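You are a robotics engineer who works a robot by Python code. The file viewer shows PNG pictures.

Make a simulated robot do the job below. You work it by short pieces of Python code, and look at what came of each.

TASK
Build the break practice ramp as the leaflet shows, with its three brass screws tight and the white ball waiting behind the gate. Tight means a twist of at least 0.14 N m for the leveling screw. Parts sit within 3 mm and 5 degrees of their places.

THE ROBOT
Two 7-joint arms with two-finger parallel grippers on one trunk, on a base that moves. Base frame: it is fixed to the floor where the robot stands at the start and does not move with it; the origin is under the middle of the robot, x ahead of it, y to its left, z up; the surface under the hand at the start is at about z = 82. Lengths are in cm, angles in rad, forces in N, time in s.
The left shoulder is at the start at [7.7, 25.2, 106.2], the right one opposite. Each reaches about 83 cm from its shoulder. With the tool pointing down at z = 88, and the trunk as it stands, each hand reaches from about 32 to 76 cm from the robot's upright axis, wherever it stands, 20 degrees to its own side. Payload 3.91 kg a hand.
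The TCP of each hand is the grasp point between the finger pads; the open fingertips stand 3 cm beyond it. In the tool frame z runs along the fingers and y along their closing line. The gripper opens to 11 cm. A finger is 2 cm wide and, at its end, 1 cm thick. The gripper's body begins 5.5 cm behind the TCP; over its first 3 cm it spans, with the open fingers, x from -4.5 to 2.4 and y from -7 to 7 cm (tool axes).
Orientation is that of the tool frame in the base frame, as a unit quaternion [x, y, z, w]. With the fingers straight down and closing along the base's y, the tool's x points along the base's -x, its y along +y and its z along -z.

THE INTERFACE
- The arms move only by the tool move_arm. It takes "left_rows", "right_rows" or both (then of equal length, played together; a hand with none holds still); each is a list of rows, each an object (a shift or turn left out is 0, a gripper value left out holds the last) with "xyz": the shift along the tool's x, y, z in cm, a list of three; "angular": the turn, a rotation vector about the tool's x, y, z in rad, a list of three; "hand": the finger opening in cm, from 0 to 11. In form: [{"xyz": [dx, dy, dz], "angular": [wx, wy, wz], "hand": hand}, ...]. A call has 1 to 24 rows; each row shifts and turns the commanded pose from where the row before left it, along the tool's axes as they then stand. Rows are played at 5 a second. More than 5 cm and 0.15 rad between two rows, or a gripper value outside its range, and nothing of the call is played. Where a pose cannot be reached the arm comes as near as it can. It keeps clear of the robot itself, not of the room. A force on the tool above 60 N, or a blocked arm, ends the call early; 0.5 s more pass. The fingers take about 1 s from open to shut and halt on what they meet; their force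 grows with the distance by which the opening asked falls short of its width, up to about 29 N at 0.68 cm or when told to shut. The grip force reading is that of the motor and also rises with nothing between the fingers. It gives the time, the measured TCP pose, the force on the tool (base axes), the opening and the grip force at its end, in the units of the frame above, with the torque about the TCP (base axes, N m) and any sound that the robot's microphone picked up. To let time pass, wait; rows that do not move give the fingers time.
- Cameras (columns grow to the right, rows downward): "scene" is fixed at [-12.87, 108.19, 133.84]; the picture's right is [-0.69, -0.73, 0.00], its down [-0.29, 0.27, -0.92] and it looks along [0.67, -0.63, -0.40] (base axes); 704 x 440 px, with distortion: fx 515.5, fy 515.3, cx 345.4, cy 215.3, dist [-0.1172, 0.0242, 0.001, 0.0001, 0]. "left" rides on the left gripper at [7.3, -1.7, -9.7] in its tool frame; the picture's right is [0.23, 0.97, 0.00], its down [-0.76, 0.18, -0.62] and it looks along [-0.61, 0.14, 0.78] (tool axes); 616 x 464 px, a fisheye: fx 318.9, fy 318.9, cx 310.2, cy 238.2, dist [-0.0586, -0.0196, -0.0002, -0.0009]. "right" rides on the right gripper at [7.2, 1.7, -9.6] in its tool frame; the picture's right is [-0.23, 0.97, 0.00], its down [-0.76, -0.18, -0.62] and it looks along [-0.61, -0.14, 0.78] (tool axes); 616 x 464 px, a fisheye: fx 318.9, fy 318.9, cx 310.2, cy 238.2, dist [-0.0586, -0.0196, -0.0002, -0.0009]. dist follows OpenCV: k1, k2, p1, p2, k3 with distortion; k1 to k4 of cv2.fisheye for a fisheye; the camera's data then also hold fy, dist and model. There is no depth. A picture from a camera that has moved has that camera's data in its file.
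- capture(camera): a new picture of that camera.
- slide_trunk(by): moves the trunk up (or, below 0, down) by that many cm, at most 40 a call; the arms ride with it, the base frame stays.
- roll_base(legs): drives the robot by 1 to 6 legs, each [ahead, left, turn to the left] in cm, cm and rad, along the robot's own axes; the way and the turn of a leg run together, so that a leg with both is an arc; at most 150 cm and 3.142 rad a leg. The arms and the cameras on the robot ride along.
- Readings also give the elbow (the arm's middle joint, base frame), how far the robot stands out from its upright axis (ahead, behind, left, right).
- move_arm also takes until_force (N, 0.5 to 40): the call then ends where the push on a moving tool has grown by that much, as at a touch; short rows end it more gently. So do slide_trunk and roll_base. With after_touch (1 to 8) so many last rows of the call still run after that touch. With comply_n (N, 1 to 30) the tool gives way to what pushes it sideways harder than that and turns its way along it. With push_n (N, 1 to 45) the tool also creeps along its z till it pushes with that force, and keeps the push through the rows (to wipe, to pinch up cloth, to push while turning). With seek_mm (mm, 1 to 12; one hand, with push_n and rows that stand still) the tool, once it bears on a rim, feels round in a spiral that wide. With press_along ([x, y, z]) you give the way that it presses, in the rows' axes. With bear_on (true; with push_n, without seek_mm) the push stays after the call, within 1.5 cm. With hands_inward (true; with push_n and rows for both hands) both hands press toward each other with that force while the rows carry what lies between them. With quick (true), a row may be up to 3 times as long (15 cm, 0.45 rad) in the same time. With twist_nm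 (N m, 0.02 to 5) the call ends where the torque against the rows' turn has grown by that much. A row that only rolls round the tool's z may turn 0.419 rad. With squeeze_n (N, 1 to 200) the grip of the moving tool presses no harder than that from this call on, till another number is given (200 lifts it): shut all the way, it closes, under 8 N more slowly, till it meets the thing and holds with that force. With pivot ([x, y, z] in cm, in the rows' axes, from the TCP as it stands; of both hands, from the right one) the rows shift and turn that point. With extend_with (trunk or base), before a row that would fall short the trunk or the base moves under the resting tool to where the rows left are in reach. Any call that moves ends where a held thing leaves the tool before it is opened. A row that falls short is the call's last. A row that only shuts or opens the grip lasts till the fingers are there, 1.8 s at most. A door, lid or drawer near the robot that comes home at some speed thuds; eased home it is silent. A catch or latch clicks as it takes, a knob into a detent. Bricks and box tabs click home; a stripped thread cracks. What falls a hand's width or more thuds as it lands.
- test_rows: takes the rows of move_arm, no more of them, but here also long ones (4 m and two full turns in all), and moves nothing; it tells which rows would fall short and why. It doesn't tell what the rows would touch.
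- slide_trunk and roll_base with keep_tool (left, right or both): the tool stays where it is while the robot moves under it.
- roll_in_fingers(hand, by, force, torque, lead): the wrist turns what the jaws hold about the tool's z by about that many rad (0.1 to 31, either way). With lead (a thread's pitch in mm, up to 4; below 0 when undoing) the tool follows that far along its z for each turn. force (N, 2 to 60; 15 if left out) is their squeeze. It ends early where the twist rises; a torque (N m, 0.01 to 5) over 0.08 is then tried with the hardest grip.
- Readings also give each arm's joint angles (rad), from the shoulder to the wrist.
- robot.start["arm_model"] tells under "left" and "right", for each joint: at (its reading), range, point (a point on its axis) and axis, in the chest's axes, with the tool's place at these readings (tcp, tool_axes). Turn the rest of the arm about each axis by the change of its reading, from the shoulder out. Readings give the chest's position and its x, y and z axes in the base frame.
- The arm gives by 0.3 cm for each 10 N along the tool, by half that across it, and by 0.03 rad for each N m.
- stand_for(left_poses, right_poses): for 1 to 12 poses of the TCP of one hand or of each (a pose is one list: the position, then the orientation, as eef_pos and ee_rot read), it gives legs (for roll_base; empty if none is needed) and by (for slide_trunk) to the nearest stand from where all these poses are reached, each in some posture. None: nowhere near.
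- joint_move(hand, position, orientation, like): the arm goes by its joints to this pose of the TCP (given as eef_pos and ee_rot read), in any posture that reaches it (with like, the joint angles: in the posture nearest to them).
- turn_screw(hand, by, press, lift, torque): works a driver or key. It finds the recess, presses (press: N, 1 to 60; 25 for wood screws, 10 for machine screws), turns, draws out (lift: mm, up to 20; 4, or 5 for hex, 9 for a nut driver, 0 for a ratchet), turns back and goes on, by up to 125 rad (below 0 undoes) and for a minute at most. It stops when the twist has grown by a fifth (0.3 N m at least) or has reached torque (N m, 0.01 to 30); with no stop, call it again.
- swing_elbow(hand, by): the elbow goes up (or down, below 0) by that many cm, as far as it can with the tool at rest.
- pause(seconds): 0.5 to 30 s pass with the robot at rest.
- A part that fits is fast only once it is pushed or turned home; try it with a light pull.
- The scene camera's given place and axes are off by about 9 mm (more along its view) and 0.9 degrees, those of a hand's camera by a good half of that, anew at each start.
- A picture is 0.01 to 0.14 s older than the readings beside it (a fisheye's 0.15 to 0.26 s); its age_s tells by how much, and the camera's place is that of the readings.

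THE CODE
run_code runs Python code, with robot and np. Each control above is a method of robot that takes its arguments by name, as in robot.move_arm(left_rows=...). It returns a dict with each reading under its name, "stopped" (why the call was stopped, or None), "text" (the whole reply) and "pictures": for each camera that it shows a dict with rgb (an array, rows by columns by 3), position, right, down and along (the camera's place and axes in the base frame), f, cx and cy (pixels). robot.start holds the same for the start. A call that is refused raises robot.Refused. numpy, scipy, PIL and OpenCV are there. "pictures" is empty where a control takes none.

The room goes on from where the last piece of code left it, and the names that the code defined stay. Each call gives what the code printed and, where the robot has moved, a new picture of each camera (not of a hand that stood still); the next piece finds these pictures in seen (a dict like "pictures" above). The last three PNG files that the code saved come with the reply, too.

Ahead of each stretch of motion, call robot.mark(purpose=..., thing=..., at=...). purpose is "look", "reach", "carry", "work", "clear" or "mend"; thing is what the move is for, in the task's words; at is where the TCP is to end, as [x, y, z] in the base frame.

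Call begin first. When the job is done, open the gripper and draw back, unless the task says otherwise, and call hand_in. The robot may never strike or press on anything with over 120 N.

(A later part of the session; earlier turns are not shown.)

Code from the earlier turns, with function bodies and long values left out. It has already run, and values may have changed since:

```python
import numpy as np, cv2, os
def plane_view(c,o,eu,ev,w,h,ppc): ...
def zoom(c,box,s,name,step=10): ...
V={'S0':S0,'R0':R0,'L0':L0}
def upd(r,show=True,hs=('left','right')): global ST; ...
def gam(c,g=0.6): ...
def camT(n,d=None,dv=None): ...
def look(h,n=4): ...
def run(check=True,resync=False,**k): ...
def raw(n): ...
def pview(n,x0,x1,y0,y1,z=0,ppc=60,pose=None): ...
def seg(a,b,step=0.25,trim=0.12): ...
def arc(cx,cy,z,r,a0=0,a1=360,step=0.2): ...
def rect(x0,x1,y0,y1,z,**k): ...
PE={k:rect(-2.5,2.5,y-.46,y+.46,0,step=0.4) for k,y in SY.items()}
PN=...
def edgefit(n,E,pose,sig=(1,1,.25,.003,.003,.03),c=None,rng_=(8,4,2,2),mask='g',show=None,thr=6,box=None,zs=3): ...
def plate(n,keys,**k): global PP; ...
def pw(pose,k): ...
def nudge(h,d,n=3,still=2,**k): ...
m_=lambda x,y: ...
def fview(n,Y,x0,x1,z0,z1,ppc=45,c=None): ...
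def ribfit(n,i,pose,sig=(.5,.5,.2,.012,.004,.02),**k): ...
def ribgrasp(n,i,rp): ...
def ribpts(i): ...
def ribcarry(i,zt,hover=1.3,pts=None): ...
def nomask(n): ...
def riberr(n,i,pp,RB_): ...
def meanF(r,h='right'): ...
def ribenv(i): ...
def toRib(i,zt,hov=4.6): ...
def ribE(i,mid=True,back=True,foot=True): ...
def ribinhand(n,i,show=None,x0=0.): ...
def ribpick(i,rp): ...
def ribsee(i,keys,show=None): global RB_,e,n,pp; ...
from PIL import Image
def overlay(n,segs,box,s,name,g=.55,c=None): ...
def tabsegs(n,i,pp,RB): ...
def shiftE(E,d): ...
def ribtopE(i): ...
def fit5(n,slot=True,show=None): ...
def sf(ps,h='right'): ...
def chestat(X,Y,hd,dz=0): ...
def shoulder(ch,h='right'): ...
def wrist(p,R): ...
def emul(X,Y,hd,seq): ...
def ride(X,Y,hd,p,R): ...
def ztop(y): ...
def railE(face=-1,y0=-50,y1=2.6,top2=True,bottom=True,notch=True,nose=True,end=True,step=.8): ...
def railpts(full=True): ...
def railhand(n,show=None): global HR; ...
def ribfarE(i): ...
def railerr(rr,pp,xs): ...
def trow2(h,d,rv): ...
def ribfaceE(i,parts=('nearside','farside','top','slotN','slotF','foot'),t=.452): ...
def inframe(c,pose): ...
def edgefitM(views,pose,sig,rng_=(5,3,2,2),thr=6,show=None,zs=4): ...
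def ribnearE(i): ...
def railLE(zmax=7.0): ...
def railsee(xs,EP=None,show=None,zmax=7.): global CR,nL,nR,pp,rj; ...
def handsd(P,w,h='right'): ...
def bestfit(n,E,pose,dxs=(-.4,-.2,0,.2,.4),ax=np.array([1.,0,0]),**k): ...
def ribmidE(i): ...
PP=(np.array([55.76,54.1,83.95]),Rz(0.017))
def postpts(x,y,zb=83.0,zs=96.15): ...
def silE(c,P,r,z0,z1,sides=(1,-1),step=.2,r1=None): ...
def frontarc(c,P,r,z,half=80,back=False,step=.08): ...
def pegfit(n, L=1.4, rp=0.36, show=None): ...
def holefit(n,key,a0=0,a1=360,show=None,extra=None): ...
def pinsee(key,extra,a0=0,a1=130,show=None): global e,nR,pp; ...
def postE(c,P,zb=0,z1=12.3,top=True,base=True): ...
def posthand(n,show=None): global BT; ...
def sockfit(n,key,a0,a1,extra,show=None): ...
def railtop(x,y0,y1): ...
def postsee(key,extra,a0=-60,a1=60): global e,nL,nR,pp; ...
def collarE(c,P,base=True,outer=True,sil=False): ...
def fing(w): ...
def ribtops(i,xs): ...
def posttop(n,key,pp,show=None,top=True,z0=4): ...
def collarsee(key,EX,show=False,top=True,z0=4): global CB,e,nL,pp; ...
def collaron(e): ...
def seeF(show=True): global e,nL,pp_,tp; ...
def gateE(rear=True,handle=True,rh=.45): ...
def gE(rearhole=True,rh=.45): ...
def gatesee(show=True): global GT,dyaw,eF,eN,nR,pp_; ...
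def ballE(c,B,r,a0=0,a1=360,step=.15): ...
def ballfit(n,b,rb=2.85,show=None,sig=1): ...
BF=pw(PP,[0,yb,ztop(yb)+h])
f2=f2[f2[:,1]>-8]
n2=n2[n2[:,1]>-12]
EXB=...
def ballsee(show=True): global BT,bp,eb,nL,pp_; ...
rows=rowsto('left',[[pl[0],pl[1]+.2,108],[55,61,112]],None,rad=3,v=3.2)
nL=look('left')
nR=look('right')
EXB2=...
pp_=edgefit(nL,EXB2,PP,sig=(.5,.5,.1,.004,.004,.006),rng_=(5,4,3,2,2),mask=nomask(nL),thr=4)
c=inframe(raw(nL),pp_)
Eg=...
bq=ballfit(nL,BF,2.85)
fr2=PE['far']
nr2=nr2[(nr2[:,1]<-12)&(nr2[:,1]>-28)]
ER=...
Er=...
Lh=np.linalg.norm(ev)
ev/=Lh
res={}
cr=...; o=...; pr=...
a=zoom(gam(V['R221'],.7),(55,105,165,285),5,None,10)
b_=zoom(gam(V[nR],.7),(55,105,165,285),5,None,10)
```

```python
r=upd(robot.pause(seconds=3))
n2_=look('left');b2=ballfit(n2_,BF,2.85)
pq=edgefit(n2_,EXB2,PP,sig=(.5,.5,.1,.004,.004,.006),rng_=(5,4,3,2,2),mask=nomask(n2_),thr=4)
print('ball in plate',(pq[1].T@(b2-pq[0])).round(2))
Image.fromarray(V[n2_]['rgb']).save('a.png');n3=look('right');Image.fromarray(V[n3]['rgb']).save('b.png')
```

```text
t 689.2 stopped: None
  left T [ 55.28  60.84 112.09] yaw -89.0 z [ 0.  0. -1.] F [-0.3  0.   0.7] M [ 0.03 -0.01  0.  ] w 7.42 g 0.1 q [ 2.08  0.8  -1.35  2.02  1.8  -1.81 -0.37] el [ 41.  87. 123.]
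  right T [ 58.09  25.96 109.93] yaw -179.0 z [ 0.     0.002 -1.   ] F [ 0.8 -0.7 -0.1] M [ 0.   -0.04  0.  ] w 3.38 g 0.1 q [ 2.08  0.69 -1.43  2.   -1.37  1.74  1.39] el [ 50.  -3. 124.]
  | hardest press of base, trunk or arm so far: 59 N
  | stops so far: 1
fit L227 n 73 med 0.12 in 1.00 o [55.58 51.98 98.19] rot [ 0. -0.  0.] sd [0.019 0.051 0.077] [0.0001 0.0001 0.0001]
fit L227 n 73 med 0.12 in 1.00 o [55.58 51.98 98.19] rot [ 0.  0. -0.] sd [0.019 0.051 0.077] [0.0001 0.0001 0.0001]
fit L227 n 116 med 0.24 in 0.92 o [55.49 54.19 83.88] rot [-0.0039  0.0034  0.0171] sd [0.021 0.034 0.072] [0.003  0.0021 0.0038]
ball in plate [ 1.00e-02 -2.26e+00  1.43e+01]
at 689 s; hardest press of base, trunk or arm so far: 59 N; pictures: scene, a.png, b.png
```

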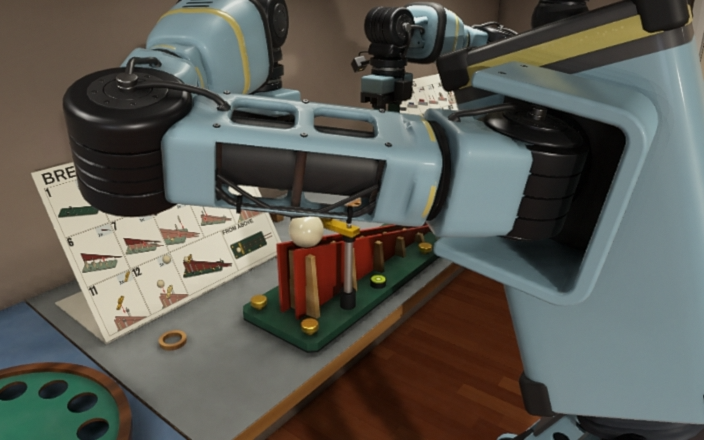

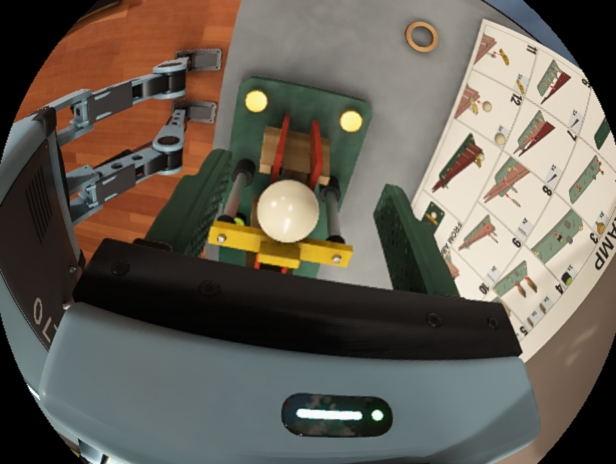

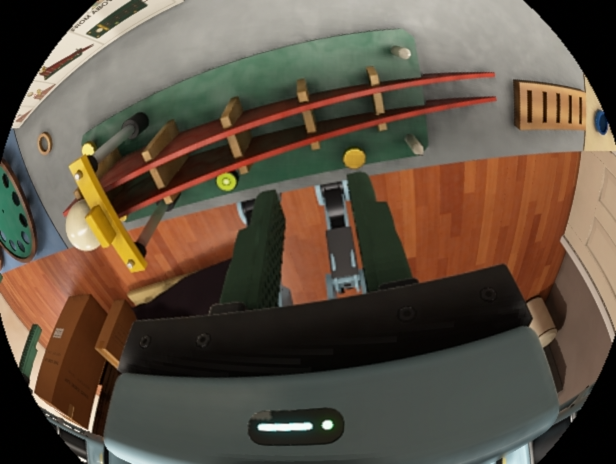

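Request:
hand_in()

```text
Handed in.
```

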